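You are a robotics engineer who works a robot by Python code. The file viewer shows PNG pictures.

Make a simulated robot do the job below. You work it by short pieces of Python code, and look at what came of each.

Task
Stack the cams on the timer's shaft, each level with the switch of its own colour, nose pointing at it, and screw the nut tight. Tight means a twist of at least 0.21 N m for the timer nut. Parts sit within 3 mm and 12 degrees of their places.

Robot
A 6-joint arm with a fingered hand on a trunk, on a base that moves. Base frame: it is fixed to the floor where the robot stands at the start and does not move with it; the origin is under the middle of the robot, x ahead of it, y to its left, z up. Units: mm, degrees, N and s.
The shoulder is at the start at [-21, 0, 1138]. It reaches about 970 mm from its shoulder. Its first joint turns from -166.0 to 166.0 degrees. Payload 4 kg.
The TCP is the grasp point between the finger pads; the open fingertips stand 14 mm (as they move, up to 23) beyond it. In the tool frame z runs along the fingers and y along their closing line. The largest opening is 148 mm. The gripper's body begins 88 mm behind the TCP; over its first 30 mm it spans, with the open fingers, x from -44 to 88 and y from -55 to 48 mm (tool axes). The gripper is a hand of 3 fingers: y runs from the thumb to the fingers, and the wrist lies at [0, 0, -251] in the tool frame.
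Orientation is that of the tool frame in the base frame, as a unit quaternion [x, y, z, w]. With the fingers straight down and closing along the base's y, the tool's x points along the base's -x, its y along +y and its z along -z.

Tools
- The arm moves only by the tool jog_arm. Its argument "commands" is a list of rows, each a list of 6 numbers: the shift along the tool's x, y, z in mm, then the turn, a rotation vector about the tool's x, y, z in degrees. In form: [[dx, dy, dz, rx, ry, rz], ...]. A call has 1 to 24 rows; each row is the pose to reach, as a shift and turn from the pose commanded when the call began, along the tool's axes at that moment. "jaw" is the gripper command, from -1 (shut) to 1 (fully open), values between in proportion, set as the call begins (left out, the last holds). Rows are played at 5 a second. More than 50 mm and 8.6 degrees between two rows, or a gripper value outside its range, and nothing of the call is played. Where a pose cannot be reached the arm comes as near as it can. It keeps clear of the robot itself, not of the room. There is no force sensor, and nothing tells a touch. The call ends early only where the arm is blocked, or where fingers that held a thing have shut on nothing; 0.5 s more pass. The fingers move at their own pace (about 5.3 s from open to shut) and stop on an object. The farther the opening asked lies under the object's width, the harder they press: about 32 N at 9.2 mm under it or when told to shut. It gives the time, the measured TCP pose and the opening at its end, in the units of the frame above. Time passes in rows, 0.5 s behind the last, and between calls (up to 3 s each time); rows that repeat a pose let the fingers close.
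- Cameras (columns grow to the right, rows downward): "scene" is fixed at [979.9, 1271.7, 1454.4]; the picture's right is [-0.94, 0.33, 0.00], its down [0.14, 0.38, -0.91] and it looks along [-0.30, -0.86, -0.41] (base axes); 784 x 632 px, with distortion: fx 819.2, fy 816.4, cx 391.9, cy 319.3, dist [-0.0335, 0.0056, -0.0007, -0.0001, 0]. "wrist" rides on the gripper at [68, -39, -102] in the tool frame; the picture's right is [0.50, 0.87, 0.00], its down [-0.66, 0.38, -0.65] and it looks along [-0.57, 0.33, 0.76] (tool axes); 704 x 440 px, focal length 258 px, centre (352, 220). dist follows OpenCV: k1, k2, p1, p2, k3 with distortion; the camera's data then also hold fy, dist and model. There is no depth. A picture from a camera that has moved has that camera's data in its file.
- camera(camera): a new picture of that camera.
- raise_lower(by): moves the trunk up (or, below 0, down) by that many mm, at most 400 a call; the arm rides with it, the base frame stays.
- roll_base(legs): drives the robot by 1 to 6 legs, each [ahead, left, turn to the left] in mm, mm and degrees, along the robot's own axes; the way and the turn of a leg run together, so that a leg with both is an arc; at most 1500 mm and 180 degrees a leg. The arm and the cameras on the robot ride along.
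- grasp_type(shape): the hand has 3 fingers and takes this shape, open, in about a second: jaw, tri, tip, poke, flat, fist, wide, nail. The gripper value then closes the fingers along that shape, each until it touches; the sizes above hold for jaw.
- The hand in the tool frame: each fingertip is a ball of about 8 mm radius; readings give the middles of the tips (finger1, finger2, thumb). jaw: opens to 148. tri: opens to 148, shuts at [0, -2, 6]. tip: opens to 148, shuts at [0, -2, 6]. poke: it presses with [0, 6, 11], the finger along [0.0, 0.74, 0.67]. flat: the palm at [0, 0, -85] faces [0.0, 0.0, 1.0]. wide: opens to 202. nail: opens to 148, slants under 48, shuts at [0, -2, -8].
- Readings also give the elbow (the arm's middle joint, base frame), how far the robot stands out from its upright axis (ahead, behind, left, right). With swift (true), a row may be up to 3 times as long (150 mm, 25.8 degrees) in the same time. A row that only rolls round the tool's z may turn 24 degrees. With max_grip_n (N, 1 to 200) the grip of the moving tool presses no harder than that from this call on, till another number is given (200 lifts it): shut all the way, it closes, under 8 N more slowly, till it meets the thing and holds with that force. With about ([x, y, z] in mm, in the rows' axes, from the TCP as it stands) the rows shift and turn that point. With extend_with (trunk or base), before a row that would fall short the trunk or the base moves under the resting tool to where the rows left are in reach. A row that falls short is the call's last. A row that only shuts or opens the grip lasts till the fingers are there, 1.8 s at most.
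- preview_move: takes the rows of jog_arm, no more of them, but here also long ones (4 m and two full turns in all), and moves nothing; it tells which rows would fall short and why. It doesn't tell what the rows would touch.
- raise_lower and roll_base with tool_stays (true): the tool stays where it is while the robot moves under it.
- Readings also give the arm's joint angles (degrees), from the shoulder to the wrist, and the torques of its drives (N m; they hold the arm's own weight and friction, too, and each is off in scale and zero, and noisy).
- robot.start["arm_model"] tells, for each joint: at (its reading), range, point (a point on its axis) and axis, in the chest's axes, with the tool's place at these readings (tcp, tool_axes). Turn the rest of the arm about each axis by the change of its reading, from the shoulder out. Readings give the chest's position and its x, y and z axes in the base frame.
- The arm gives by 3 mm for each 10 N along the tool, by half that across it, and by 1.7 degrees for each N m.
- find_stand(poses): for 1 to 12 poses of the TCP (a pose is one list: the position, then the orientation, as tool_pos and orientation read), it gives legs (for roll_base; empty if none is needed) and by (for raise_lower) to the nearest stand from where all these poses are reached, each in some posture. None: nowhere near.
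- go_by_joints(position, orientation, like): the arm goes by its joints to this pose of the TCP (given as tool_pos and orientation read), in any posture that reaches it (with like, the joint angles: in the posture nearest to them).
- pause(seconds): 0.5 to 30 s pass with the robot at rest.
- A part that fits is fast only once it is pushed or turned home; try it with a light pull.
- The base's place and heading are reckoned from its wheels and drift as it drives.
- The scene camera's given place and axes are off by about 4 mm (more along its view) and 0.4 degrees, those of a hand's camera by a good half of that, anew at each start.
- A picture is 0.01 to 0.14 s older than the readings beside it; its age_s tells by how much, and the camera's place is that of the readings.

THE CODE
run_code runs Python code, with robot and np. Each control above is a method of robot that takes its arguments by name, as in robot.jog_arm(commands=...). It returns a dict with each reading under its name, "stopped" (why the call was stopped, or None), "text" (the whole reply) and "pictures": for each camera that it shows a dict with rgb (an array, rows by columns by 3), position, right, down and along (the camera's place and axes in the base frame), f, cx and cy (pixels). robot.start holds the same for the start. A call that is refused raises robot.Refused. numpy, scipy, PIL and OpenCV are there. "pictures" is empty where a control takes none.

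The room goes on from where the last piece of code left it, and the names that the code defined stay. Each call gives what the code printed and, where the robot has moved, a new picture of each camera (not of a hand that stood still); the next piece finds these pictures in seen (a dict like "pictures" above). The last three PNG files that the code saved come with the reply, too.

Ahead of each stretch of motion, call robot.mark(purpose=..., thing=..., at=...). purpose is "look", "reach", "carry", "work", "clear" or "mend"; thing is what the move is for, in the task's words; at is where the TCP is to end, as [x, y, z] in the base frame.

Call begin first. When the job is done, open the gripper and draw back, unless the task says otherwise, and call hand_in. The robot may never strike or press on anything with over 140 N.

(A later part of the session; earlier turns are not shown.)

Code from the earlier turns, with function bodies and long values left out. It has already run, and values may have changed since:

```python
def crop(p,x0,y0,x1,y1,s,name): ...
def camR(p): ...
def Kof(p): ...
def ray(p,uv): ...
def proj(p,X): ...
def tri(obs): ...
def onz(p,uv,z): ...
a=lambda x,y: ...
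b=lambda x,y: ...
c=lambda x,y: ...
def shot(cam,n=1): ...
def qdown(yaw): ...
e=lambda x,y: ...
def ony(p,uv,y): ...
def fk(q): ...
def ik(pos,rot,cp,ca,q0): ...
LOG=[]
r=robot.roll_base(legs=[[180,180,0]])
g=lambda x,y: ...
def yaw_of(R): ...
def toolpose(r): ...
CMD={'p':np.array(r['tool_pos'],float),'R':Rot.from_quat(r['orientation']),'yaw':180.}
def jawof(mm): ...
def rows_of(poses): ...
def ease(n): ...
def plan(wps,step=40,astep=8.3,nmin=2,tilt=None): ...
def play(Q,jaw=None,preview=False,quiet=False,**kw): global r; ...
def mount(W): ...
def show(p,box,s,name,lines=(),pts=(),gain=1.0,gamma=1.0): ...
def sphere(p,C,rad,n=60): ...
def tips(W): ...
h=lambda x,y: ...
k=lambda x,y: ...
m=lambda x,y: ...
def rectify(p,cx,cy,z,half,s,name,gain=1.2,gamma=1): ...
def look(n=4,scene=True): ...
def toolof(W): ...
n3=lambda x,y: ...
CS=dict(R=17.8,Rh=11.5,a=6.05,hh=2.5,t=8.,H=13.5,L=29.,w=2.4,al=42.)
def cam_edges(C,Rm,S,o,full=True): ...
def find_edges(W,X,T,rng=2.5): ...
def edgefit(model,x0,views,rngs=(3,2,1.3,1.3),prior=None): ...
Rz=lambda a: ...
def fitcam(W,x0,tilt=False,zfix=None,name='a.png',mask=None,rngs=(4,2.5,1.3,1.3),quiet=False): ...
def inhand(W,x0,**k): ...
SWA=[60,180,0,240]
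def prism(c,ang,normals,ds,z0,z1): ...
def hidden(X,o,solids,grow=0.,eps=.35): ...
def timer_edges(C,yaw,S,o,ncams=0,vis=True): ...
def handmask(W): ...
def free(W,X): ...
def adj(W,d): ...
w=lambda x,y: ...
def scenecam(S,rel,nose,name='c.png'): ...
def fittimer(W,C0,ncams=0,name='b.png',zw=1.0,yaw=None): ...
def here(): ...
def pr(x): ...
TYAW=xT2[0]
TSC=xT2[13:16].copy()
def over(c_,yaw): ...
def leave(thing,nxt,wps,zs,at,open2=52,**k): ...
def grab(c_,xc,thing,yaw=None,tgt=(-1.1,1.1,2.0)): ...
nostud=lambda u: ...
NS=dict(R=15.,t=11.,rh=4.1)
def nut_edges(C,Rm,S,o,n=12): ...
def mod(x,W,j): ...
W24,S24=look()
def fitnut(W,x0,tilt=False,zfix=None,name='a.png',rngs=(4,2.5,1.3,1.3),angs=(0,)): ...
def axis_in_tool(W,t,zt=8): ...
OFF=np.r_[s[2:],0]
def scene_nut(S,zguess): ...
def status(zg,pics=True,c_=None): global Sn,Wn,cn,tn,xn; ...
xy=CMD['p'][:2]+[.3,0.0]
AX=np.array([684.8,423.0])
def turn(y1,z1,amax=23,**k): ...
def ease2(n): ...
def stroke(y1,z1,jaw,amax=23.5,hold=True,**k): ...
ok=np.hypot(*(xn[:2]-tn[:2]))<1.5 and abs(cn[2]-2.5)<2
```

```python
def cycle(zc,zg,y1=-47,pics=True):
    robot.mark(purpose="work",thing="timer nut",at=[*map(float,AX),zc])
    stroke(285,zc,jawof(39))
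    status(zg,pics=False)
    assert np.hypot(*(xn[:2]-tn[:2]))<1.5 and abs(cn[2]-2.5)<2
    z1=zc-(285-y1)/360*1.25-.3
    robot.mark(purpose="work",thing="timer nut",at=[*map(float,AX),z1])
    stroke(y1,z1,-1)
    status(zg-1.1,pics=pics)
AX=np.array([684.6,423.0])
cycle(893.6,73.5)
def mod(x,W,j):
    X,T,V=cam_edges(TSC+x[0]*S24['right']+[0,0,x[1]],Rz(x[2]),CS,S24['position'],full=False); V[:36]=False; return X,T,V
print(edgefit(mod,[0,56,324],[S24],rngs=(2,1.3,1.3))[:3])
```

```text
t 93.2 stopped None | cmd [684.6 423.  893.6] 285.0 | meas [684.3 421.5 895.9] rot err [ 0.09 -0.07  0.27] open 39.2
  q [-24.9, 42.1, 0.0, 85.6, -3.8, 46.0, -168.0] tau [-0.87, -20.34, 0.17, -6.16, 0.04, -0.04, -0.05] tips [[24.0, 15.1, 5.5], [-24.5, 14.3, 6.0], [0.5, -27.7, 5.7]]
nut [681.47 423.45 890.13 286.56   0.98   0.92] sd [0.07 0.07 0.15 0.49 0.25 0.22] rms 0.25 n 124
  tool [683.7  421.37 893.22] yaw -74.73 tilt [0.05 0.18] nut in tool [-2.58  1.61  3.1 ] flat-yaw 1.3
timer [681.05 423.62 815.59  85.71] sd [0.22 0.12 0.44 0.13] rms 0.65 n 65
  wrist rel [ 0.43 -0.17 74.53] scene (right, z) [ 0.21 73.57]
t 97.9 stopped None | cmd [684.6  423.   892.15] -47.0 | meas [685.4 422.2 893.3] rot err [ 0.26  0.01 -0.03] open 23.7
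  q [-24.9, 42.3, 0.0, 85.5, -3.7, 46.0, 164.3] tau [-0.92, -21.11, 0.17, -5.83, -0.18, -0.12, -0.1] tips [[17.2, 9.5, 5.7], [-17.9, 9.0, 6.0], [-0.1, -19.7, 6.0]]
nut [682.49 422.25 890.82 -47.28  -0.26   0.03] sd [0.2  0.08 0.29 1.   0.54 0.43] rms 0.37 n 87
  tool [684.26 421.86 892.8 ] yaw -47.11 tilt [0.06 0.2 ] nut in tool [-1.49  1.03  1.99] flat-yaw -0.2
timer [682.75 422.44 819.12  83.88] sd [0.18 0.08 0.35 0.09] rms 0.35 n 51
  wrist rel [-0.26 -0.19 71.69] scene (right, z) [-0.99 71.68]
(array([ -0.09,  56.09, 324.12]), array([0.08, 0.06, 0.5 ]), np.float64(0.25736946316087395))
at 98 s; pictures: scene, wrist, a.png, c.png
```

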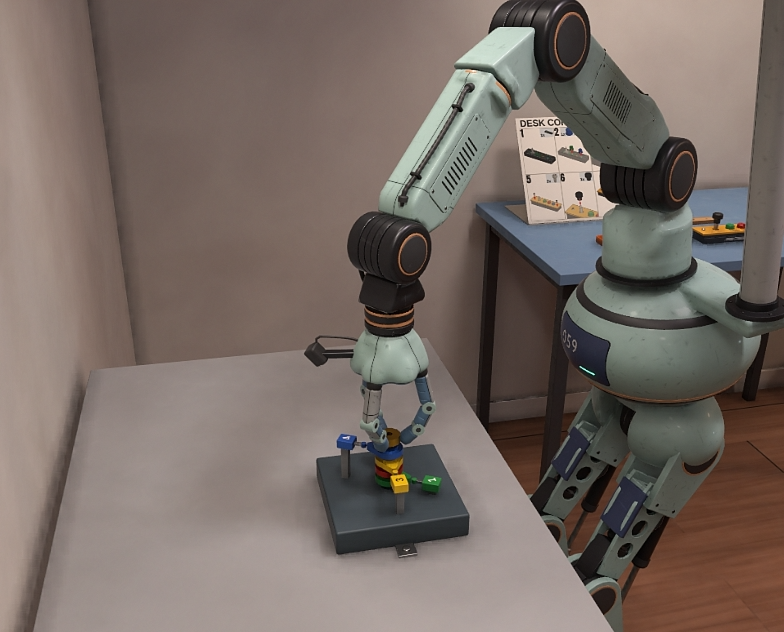

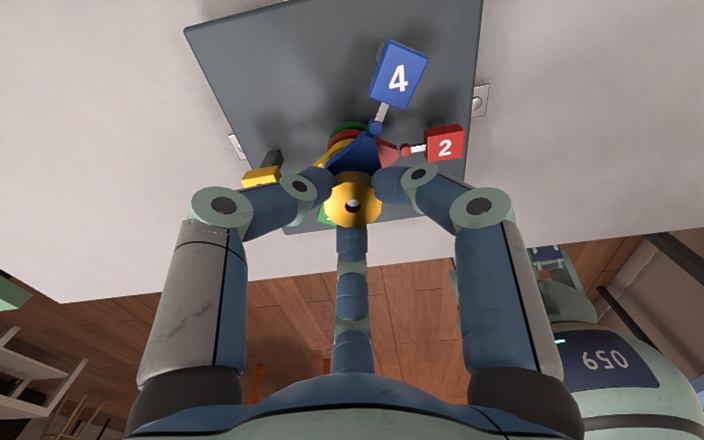

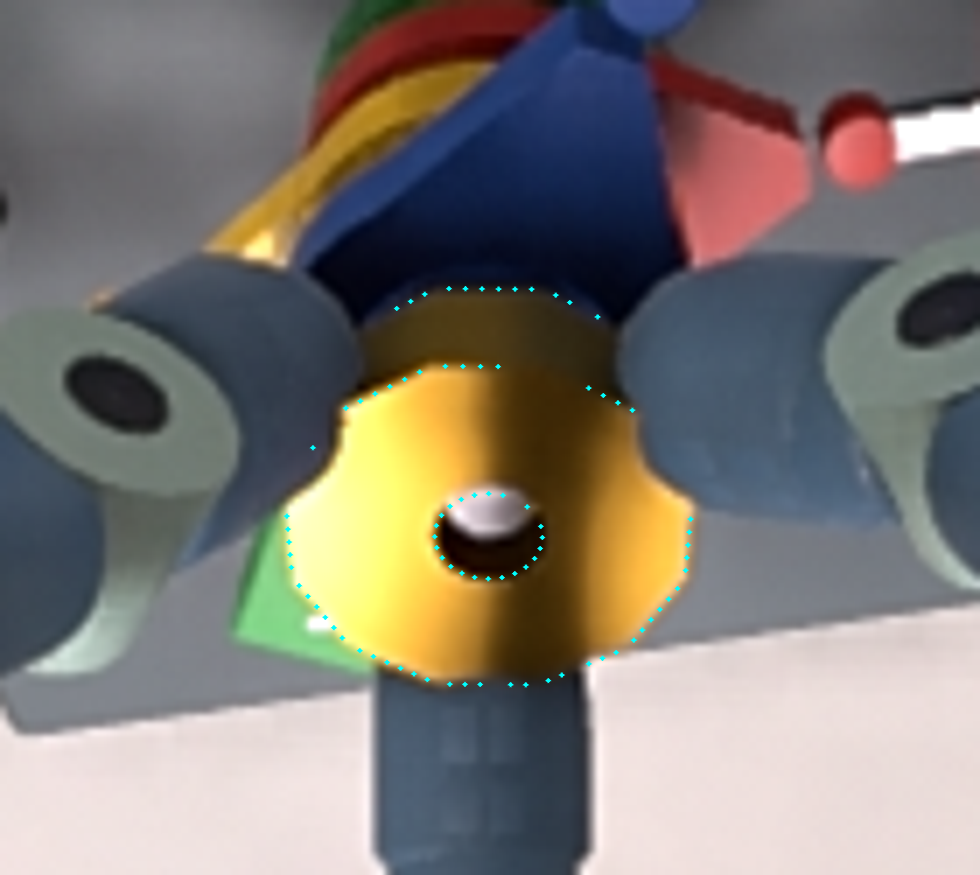

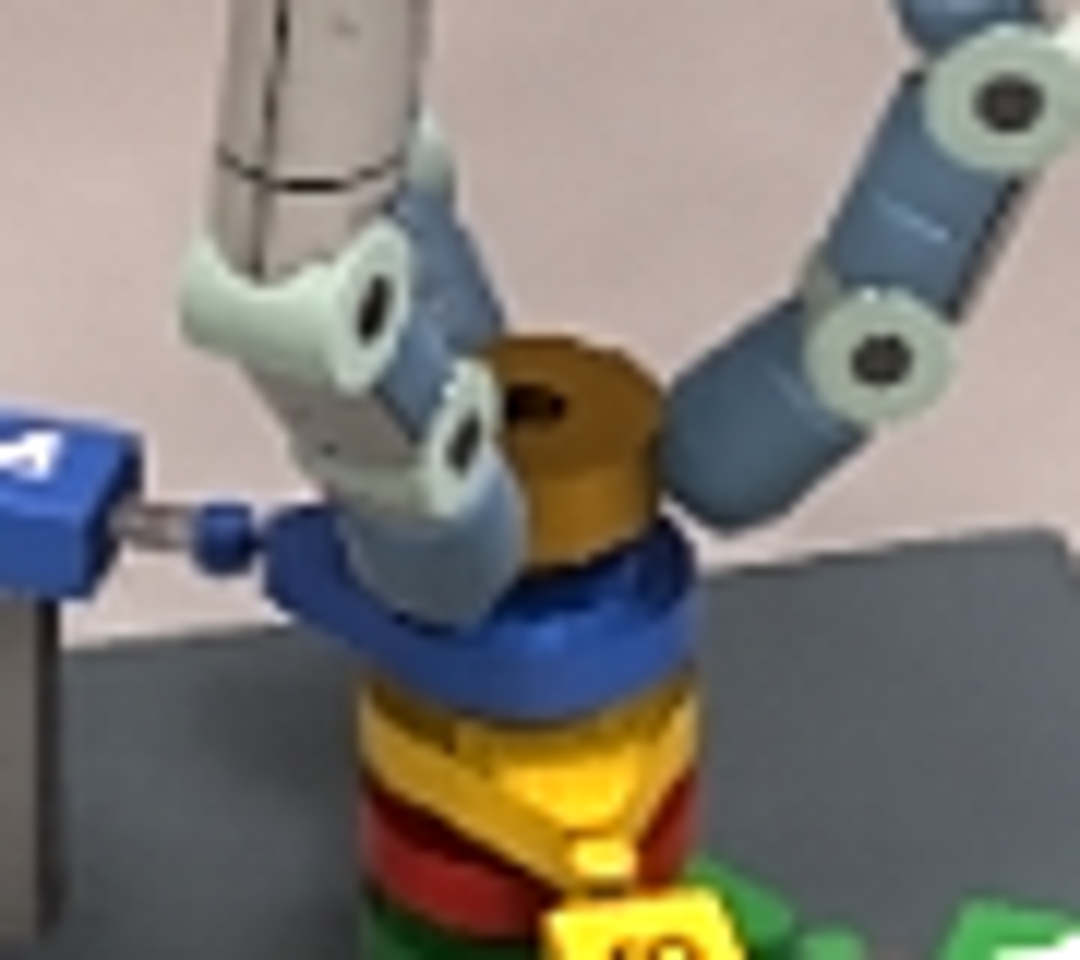

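```python
def cycle(zc,zg,y0=283,y1=-47,pics=True):
    robot.mark(purpose="work",thing="timer nut",at=[*map(float,AX),zc])
    stroke(y0,zc,jawof(39))
    status(zg,pics=False)
    assert np.hypot(*(xn[:2]-tn[:2]))<1.5 and abs(cn[2]-2.5)<2
    z1=zc-(y0-y1)/360*1.25-.3
    robot.mark(purpose="work",thing="timer nut",at=[*map(float,AX),z1])
    stroke(y1,z1,-1)
    status(zg-(y0-y1)/360*1.25,pics=pics)
cycle(892.2,72.4)
```

```text
t 102.3 stopped None | cmd [684.6 423.  892.2] 283.0 | meas [685.7 422.  893.3] rot err [ 0.02 -0.16  0.07] open 38.1
  q [-24.9, 42.2, 0.0, 85.6, -4.0, 45.8, -165.6] tau [-0.49, -20.43, 0.2, -6.0, -0.04, -0.11, -0.1] tips [[24.1, 13.7, 6.2], [-24.1, 13.6, 6.8], [-0.5, -27.9, 6.0]]
nut [682.71 422.56 890.39 284.13   0.55   0.83] sd [0.09 0.09 0.17 0.57 0.28 0.26] rms 0.28 n 124
  tool [684.58 420.74 892.98] yaw -76.87 tilt [0.26 0.02] nut in tool [-2.2   1.42  2.58] flat-yaw 1.0
timer [682.45 422.79 817.3   84.21] sd [0.14 0.09 0.32 0.09] rms 0.47 n 74
  wrist rel [ 0.26 -0.23 73.1 ] scene (right, z) [-0.   72.55]
t 107.0 stopped None | cmd [684.6  423.   890.75] -47.0 | meas [686.2 422.6 893. ] rot err [ 0.11 -0.05  0.08] open 23.5
  q [-24.8, 42.4, 0.0, 85.7, -3.6, 45.6, 164.1] tau [-1.87, -21.45, 0.18, -6.05, 0.21, 0.29, -0.1] tips [[16.3, 10.5, 4.9], [-17.1, 10.2, 6.4], [0.0, -18.1, 5.7]]
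nut [682.78 422.24 890.78 -16.41  -0.4   -0.04] sd [0.25 0.09 0.35 1.02 0.52 0.45] rms 0.40 n 91
  tool [684.56 421.62 891.65] yaw -47.02 tilt [0.08 0.36] nut in tool [-1.66  0.88  0.86] flat-yaw 0.6
timer [682.56 422.57 819.6   83.77] sd [0.22 0.09 0.38 0.13] rms 0.40 n 49
  wrist rel [ 0.22 -0.33 71.19] scene (right, z) [-0.51 71.18]
at 107 s; pictures: scene, wrist, a.png, c.png
```

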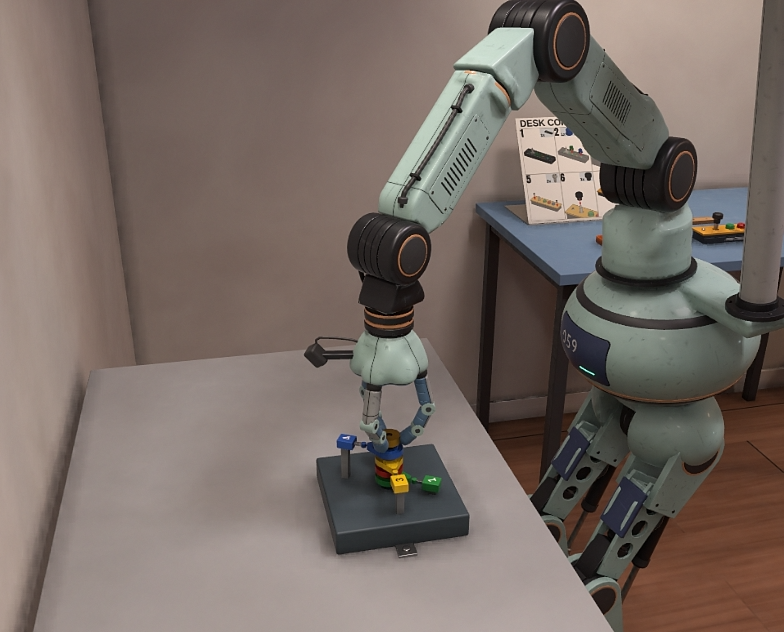

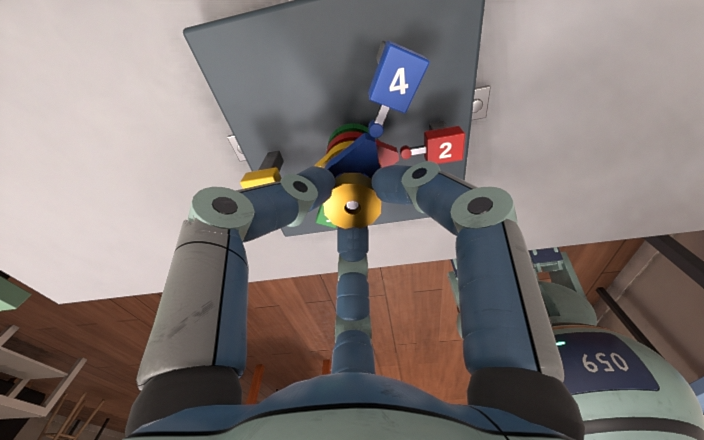

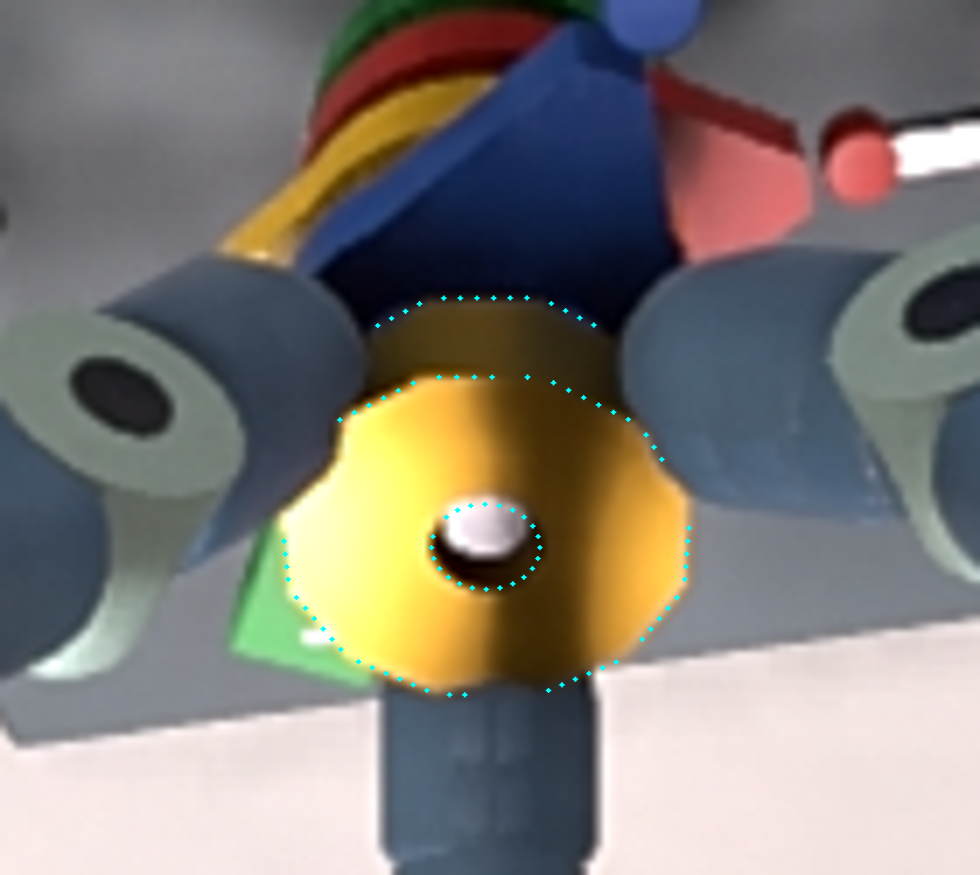

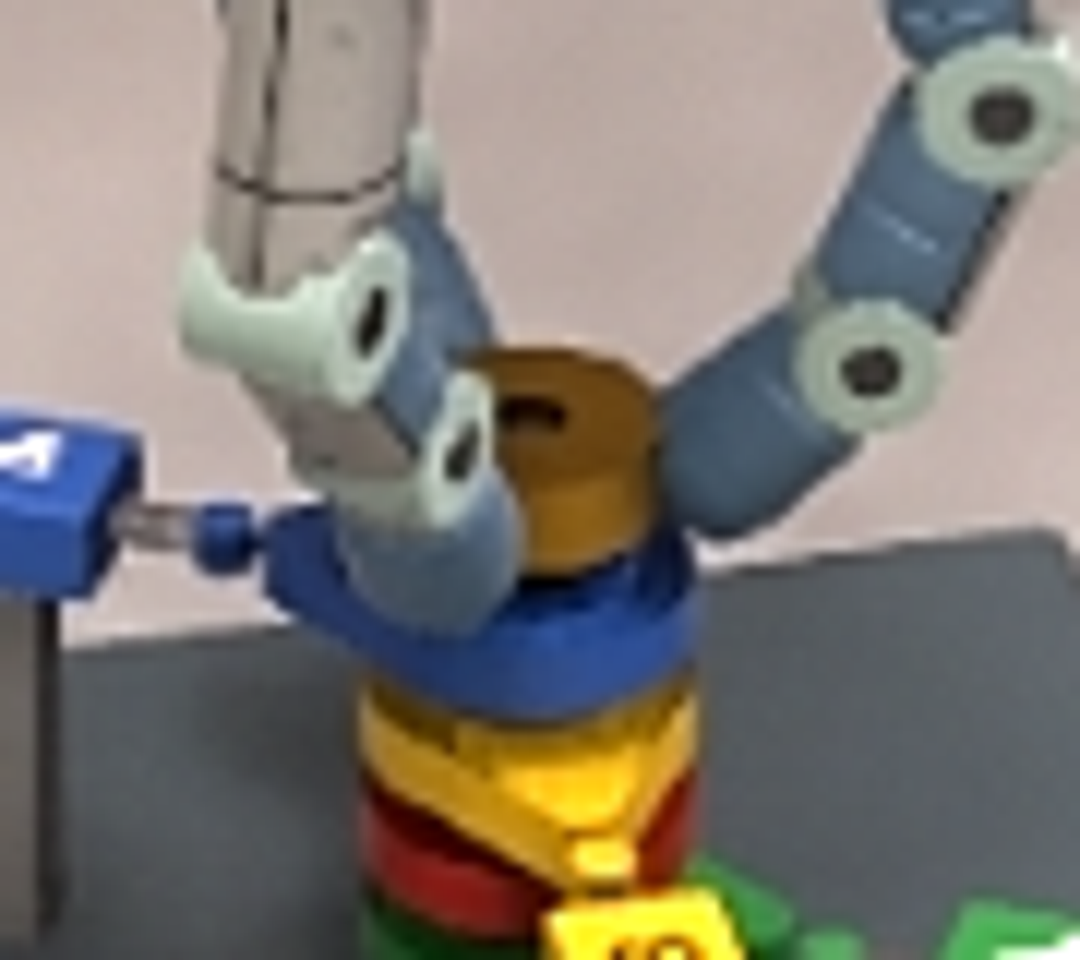

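```python
t7=np.array([l['joint torques'][6] for l in LOG]); T0=t7.mean(); print('free wrist torque',T0,t7.std())
zc=891.3
robot.mark(purpose="work",thing="timer nut",at=[*map(float,AX),zc])
stroke(283,zc,jawof(39))
status(71.3,pics=False)
assert np.hypot(*(xn[:2]-tn[:2]))<1.5 and abs(cn[2]-2.5)<2
robot.mark(purpose="work",thing="timer nut",at=[*map(float,AX),zc-1.3])
for i,y in enumerate((133,43,-47)):
    stroke(y,zc-(283-y)/360*1.25-.2,-1,hold=(i==0))
    if abs(r['joint torques'][6]-T0)>.1 or r['stopped']: break
status(70.3)
```

```text
free wrist torque -0.08558139534883721 0.0288784401419077
t 111.5 stopped None | cmd [684.6 423.  891.3] 283.0 | meas [686.4 422.9 893.5] rot err [-0.02  0.16  0.32] open 38.3
  q [-24.9, 42.6, 0.0, 85.1, -3.9, 46.4, -165.9] tau [-0.83, -20.77, 0.25, -5.84, -0.06, -0.13, -0.09] tips [[24.2, 14.3, 5.9], [-23.4, 14.1, 6.3], [-0.7, -28.0, 5.7]]
nut [681.85 423.12 889.4  285.17   0.89   0.65] sd [0.08 0.08 0.16 0.52 0.26 0.24] rms 0.27 n 124
  tool [684.21 421.64 892.01] yaw -76.67 tilt [-0.17 -0.15] nut in tool [-1.98  1.95  2.61] flat-yaw 1.8
timer [681.87 423.21 817.81  84.34] sd [0.18 0.12 0.33 0.12] rms 0.49 n 76
  wrist rel [-0.03 -0.09 71.59] scene (right, z) [ 0.11 71.6 ]
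t 114.6 stopped None | cmd [684.6  423.   890.58] 133.0 | meas [684.8 420.5 892.2] rot err [-0.05 -0.11  0.08] open 21.1
  q [-25.0, 42.4, 0.0, 85.7, -4.3, 45.6, -15.3] tau [-0.12, -22.04, 0.1, -7.36, 0.0, -0.91, -0.06] tips [[18.1, 7.7, 5.3], [-16.6, 9.1, 6.0], [-0.1, -19.2, 6.2]]
t 116.0 stopped None | cmd [684.6  423.   890.27] 43.0 | meas [686.2 422.1 891.6] rot err [ 0.3  -0.13  0.54] open 21.1
  q [-24.8, 42.4, 0.0, 85.7, -3.6, 45.6, 73.4] tau [-0.45, -20.81, 0.03, -5.29, 0.5, -0.01, 0.34] tips [[16.3, 10.4, 4.9], [-11.9, 13.5, 5.9], [0.1, -20.7, 7.9]]
nut [685.64 419.73 889.37  56.34   0.54  -0.37] sd [0.08 0.19 0.28 0.97 0.41 0.56] rms 0.36 n 86
  tool [686.41 421.51 891.85] yaw 43.71 tilt [0.13 0.38] nut in tool [-1.8   0.75  2.47] flat-yaw 12.6
timer [684.72 419.65 817.7   82.65] sd [0.17 0.12 0.33 0.13] rms 0.40 n 54
  wrist rel [ 0.92  0.08 71.67] scene (right, z) [-0.08 71.13]
at 116 s; pictures: scene, wrist, a.png, c.png
```

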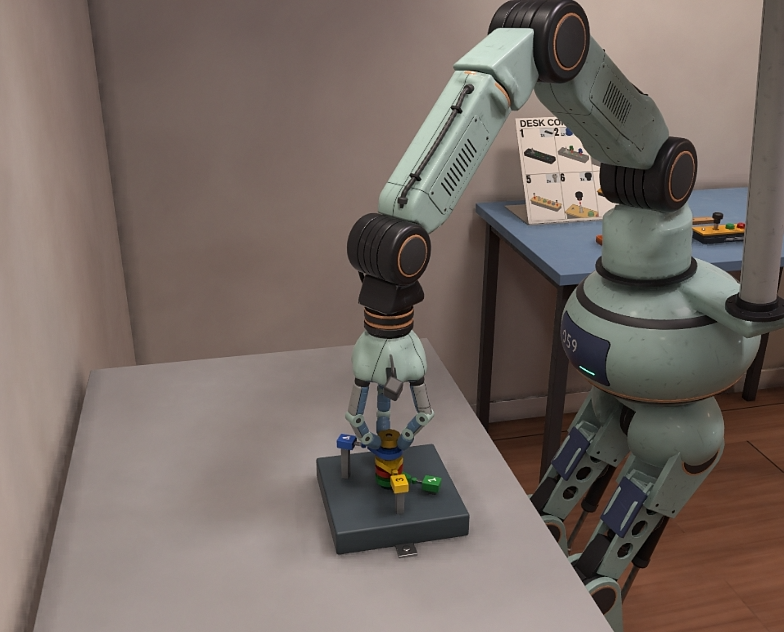

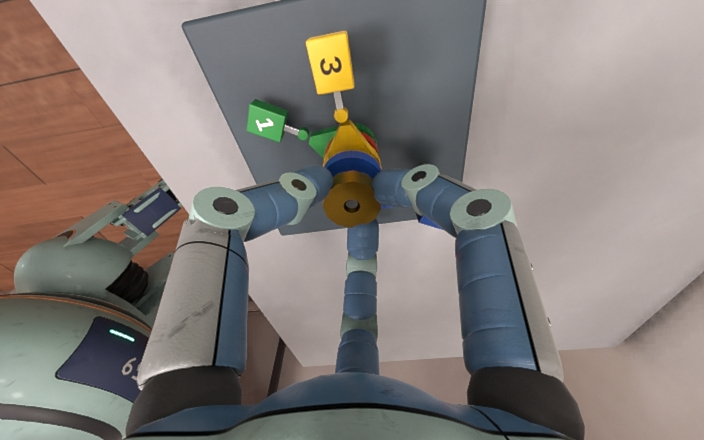

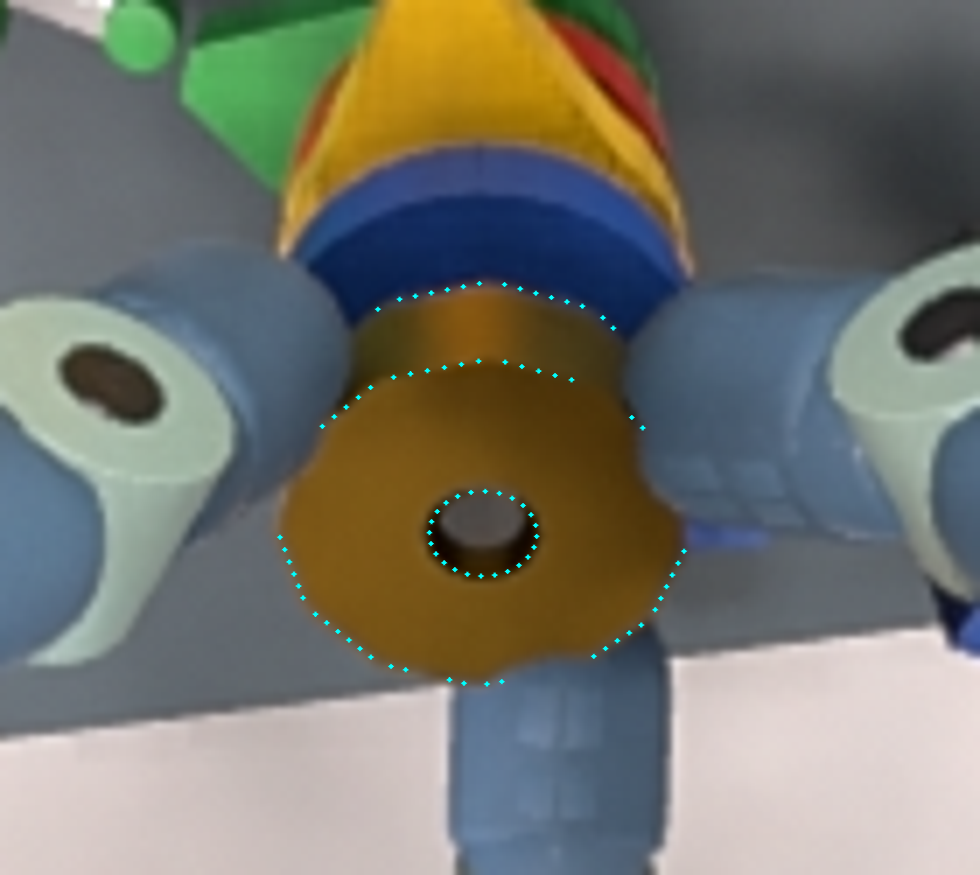

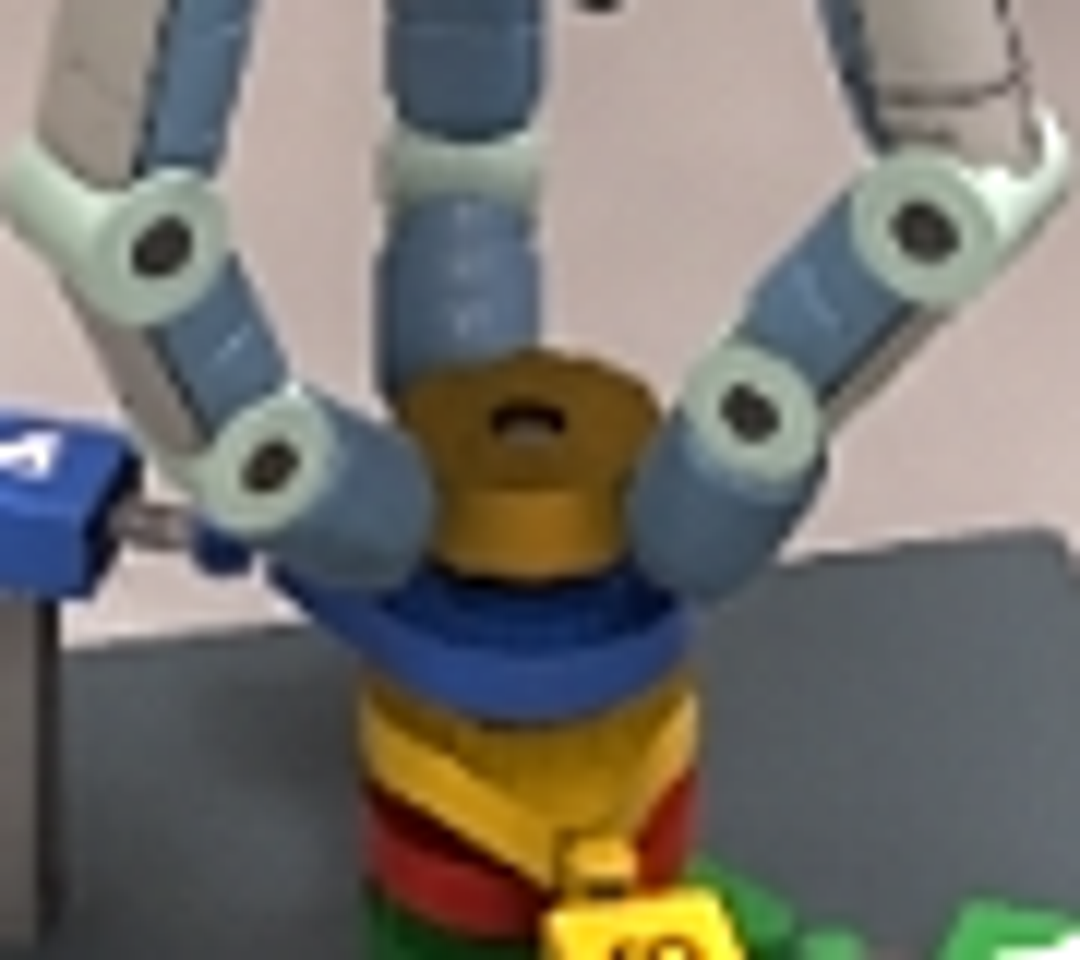

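```python
h_=here()
robot.mark(purpose="clear",thing="timer nut",at=[655,408,1010])
Q=plan([[h_[0],h_[1],925,h_[3]],[655,408,1010,h_[3]]],step=30)
play(np.r_[[h_],Q],jaw=jawof(52))
WF,SF=look(4)
show(SF,(330,410,450,520),9,'a.png',gain=1.4)
WF['nomask']=True; p,R=toolof(WF)
tF=fittimer(WF,np.r_[np.array([684.2,422.1])-R.apply(OFF)[:2],817.5],ncams=4,name=None,zw=3)
u=proj(WF,tF[:3]+[0,0,40])[0]; show(WF,(u[0]-85,u[1]-75,u[0]+85,u[1]+65),7,'b.png',gain=1.2)
pts=[]
for i,an in enumerate(SWA):
    X,T,V=cam_edges(TSC+[0,0,14*(i+1)],Rz(TYAW+an),CS,SF['position'],full=False); V[:36]=False
    sol=[prism(TSC[:2],TYAW+SWA[j],[0,58,90,135,180,225,270,302],[30]+[18]*7,TSC[2]+j*14+3,TSC[2]+j*14+11) for j in range(i+1,4)]
    pts+=list(proj(SF,X[V&~hidden(X,SF['position'],sol)]))
X,T,V=nut_edges(TSC+[0,0,71],Rz(56),NS,SF['position']); pts+=list(proj(SF,X[V]))
show(SF,(345,415,445,505),11,'c.png',pts=pts[::2],gain=1.4)
```

```text
t 119.0 stopped None | cmd [ 655.  408. 1010.] 43.0 | meas [ 654.5  406.9 1010.8] rot err [ 0.34 -0.24  0.07] open 53.1
  q [-25.4, 27.7, 0.0, 90.7, -3.3, 55.2, 74.0] tau [-0.95, -17.62, 0.08, -6.74, 0.01, -0.02, -0.06] tips [[28.4, 17.0, 6.3], [-28.9, 16.9, 6.5], [-0.2, -34.5, 5.5]]
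timer [683.09 419.76 817.56  83.79] sd [0.09 0.08 0.15 0.08] rms 0.35 n 78
at 119 s; pictures: scene, wrist, a.png, b.png, c.png
```

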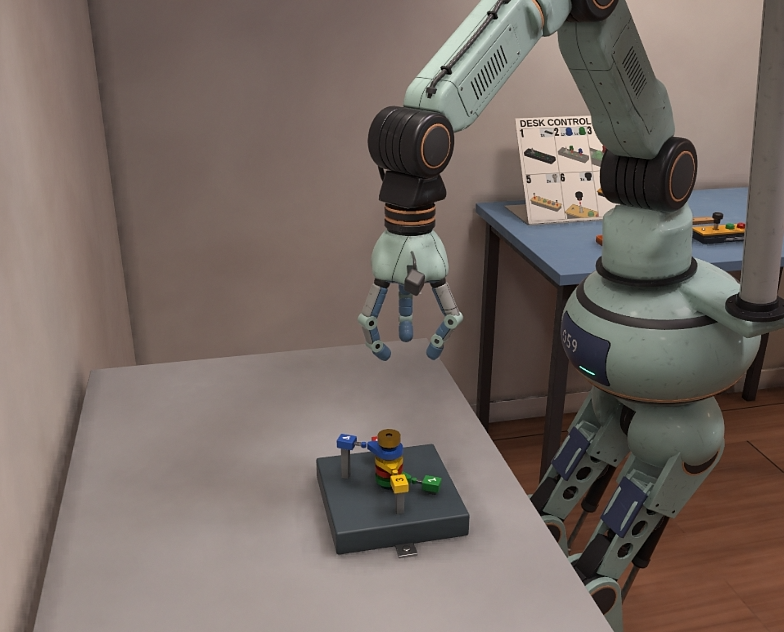

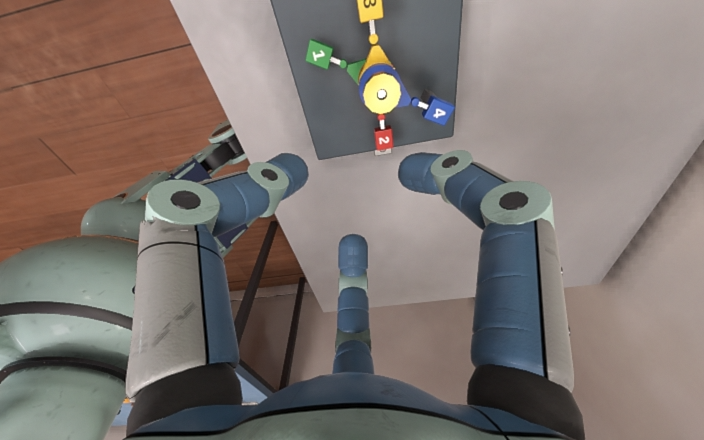

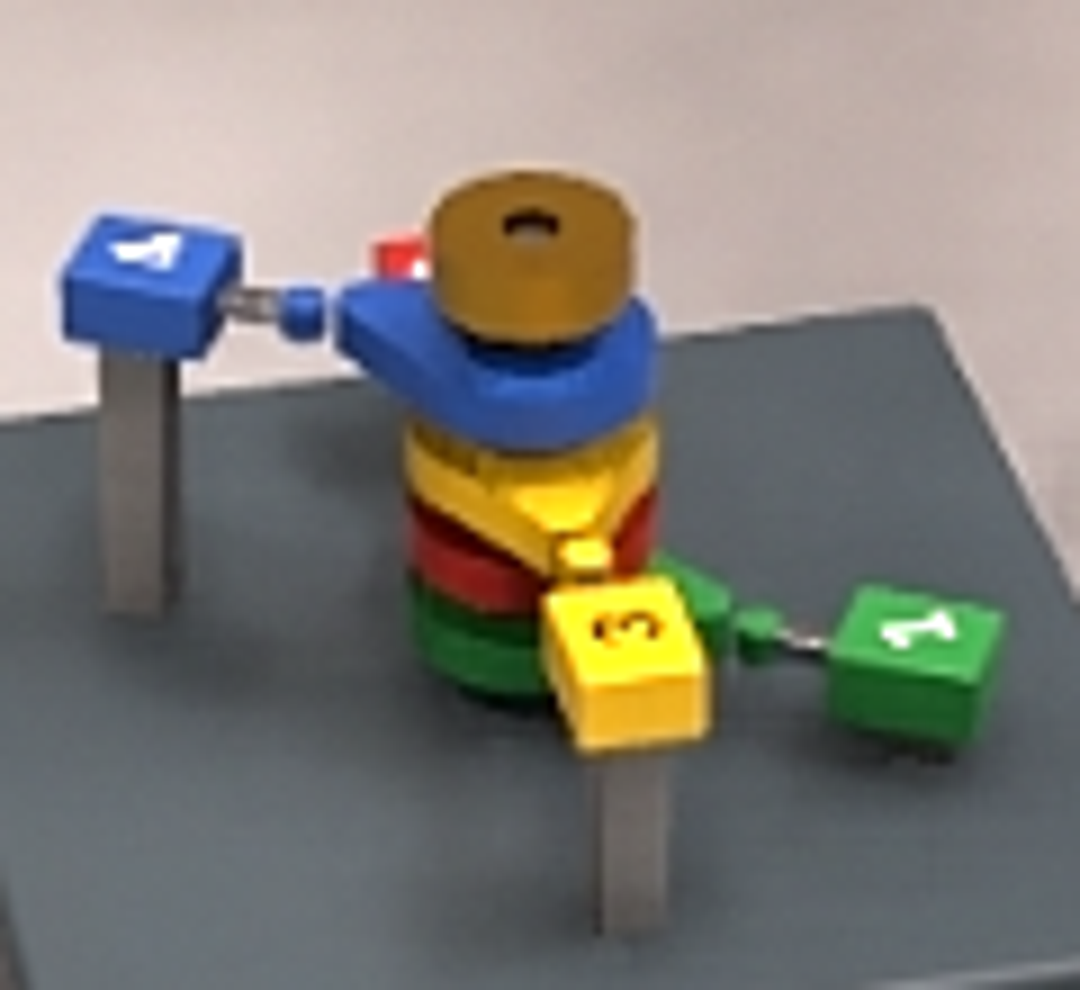

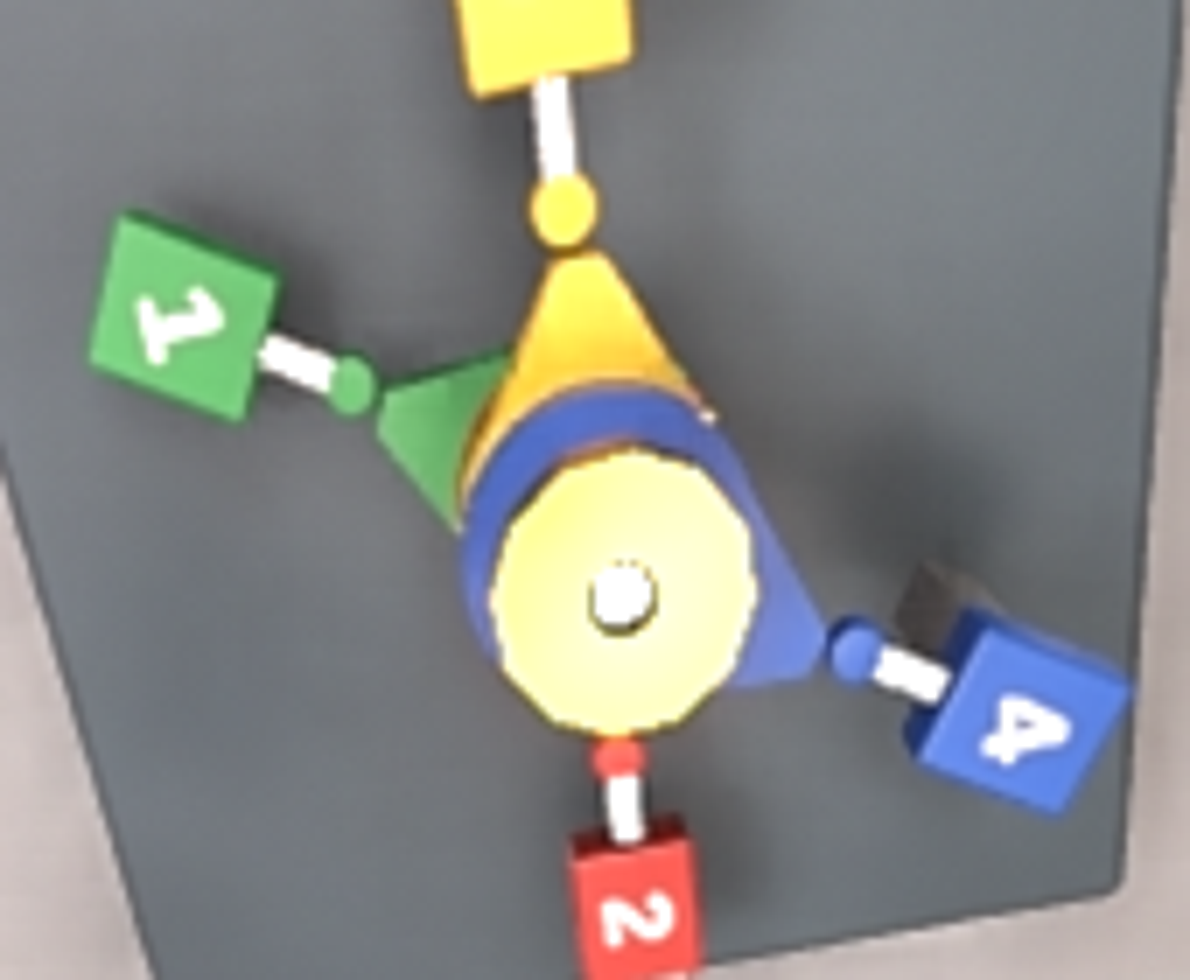

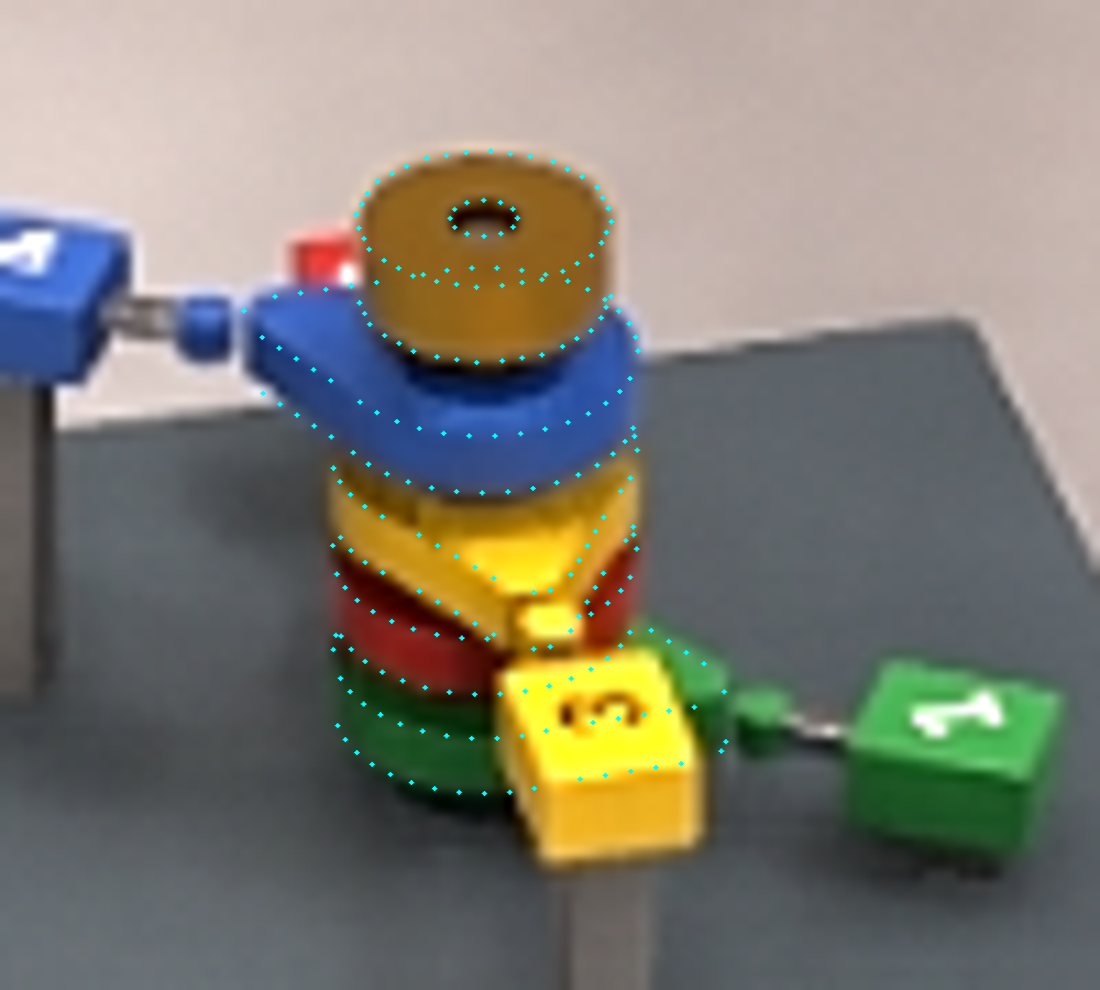

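Request:
hand_in()

```text
Handed in.
```

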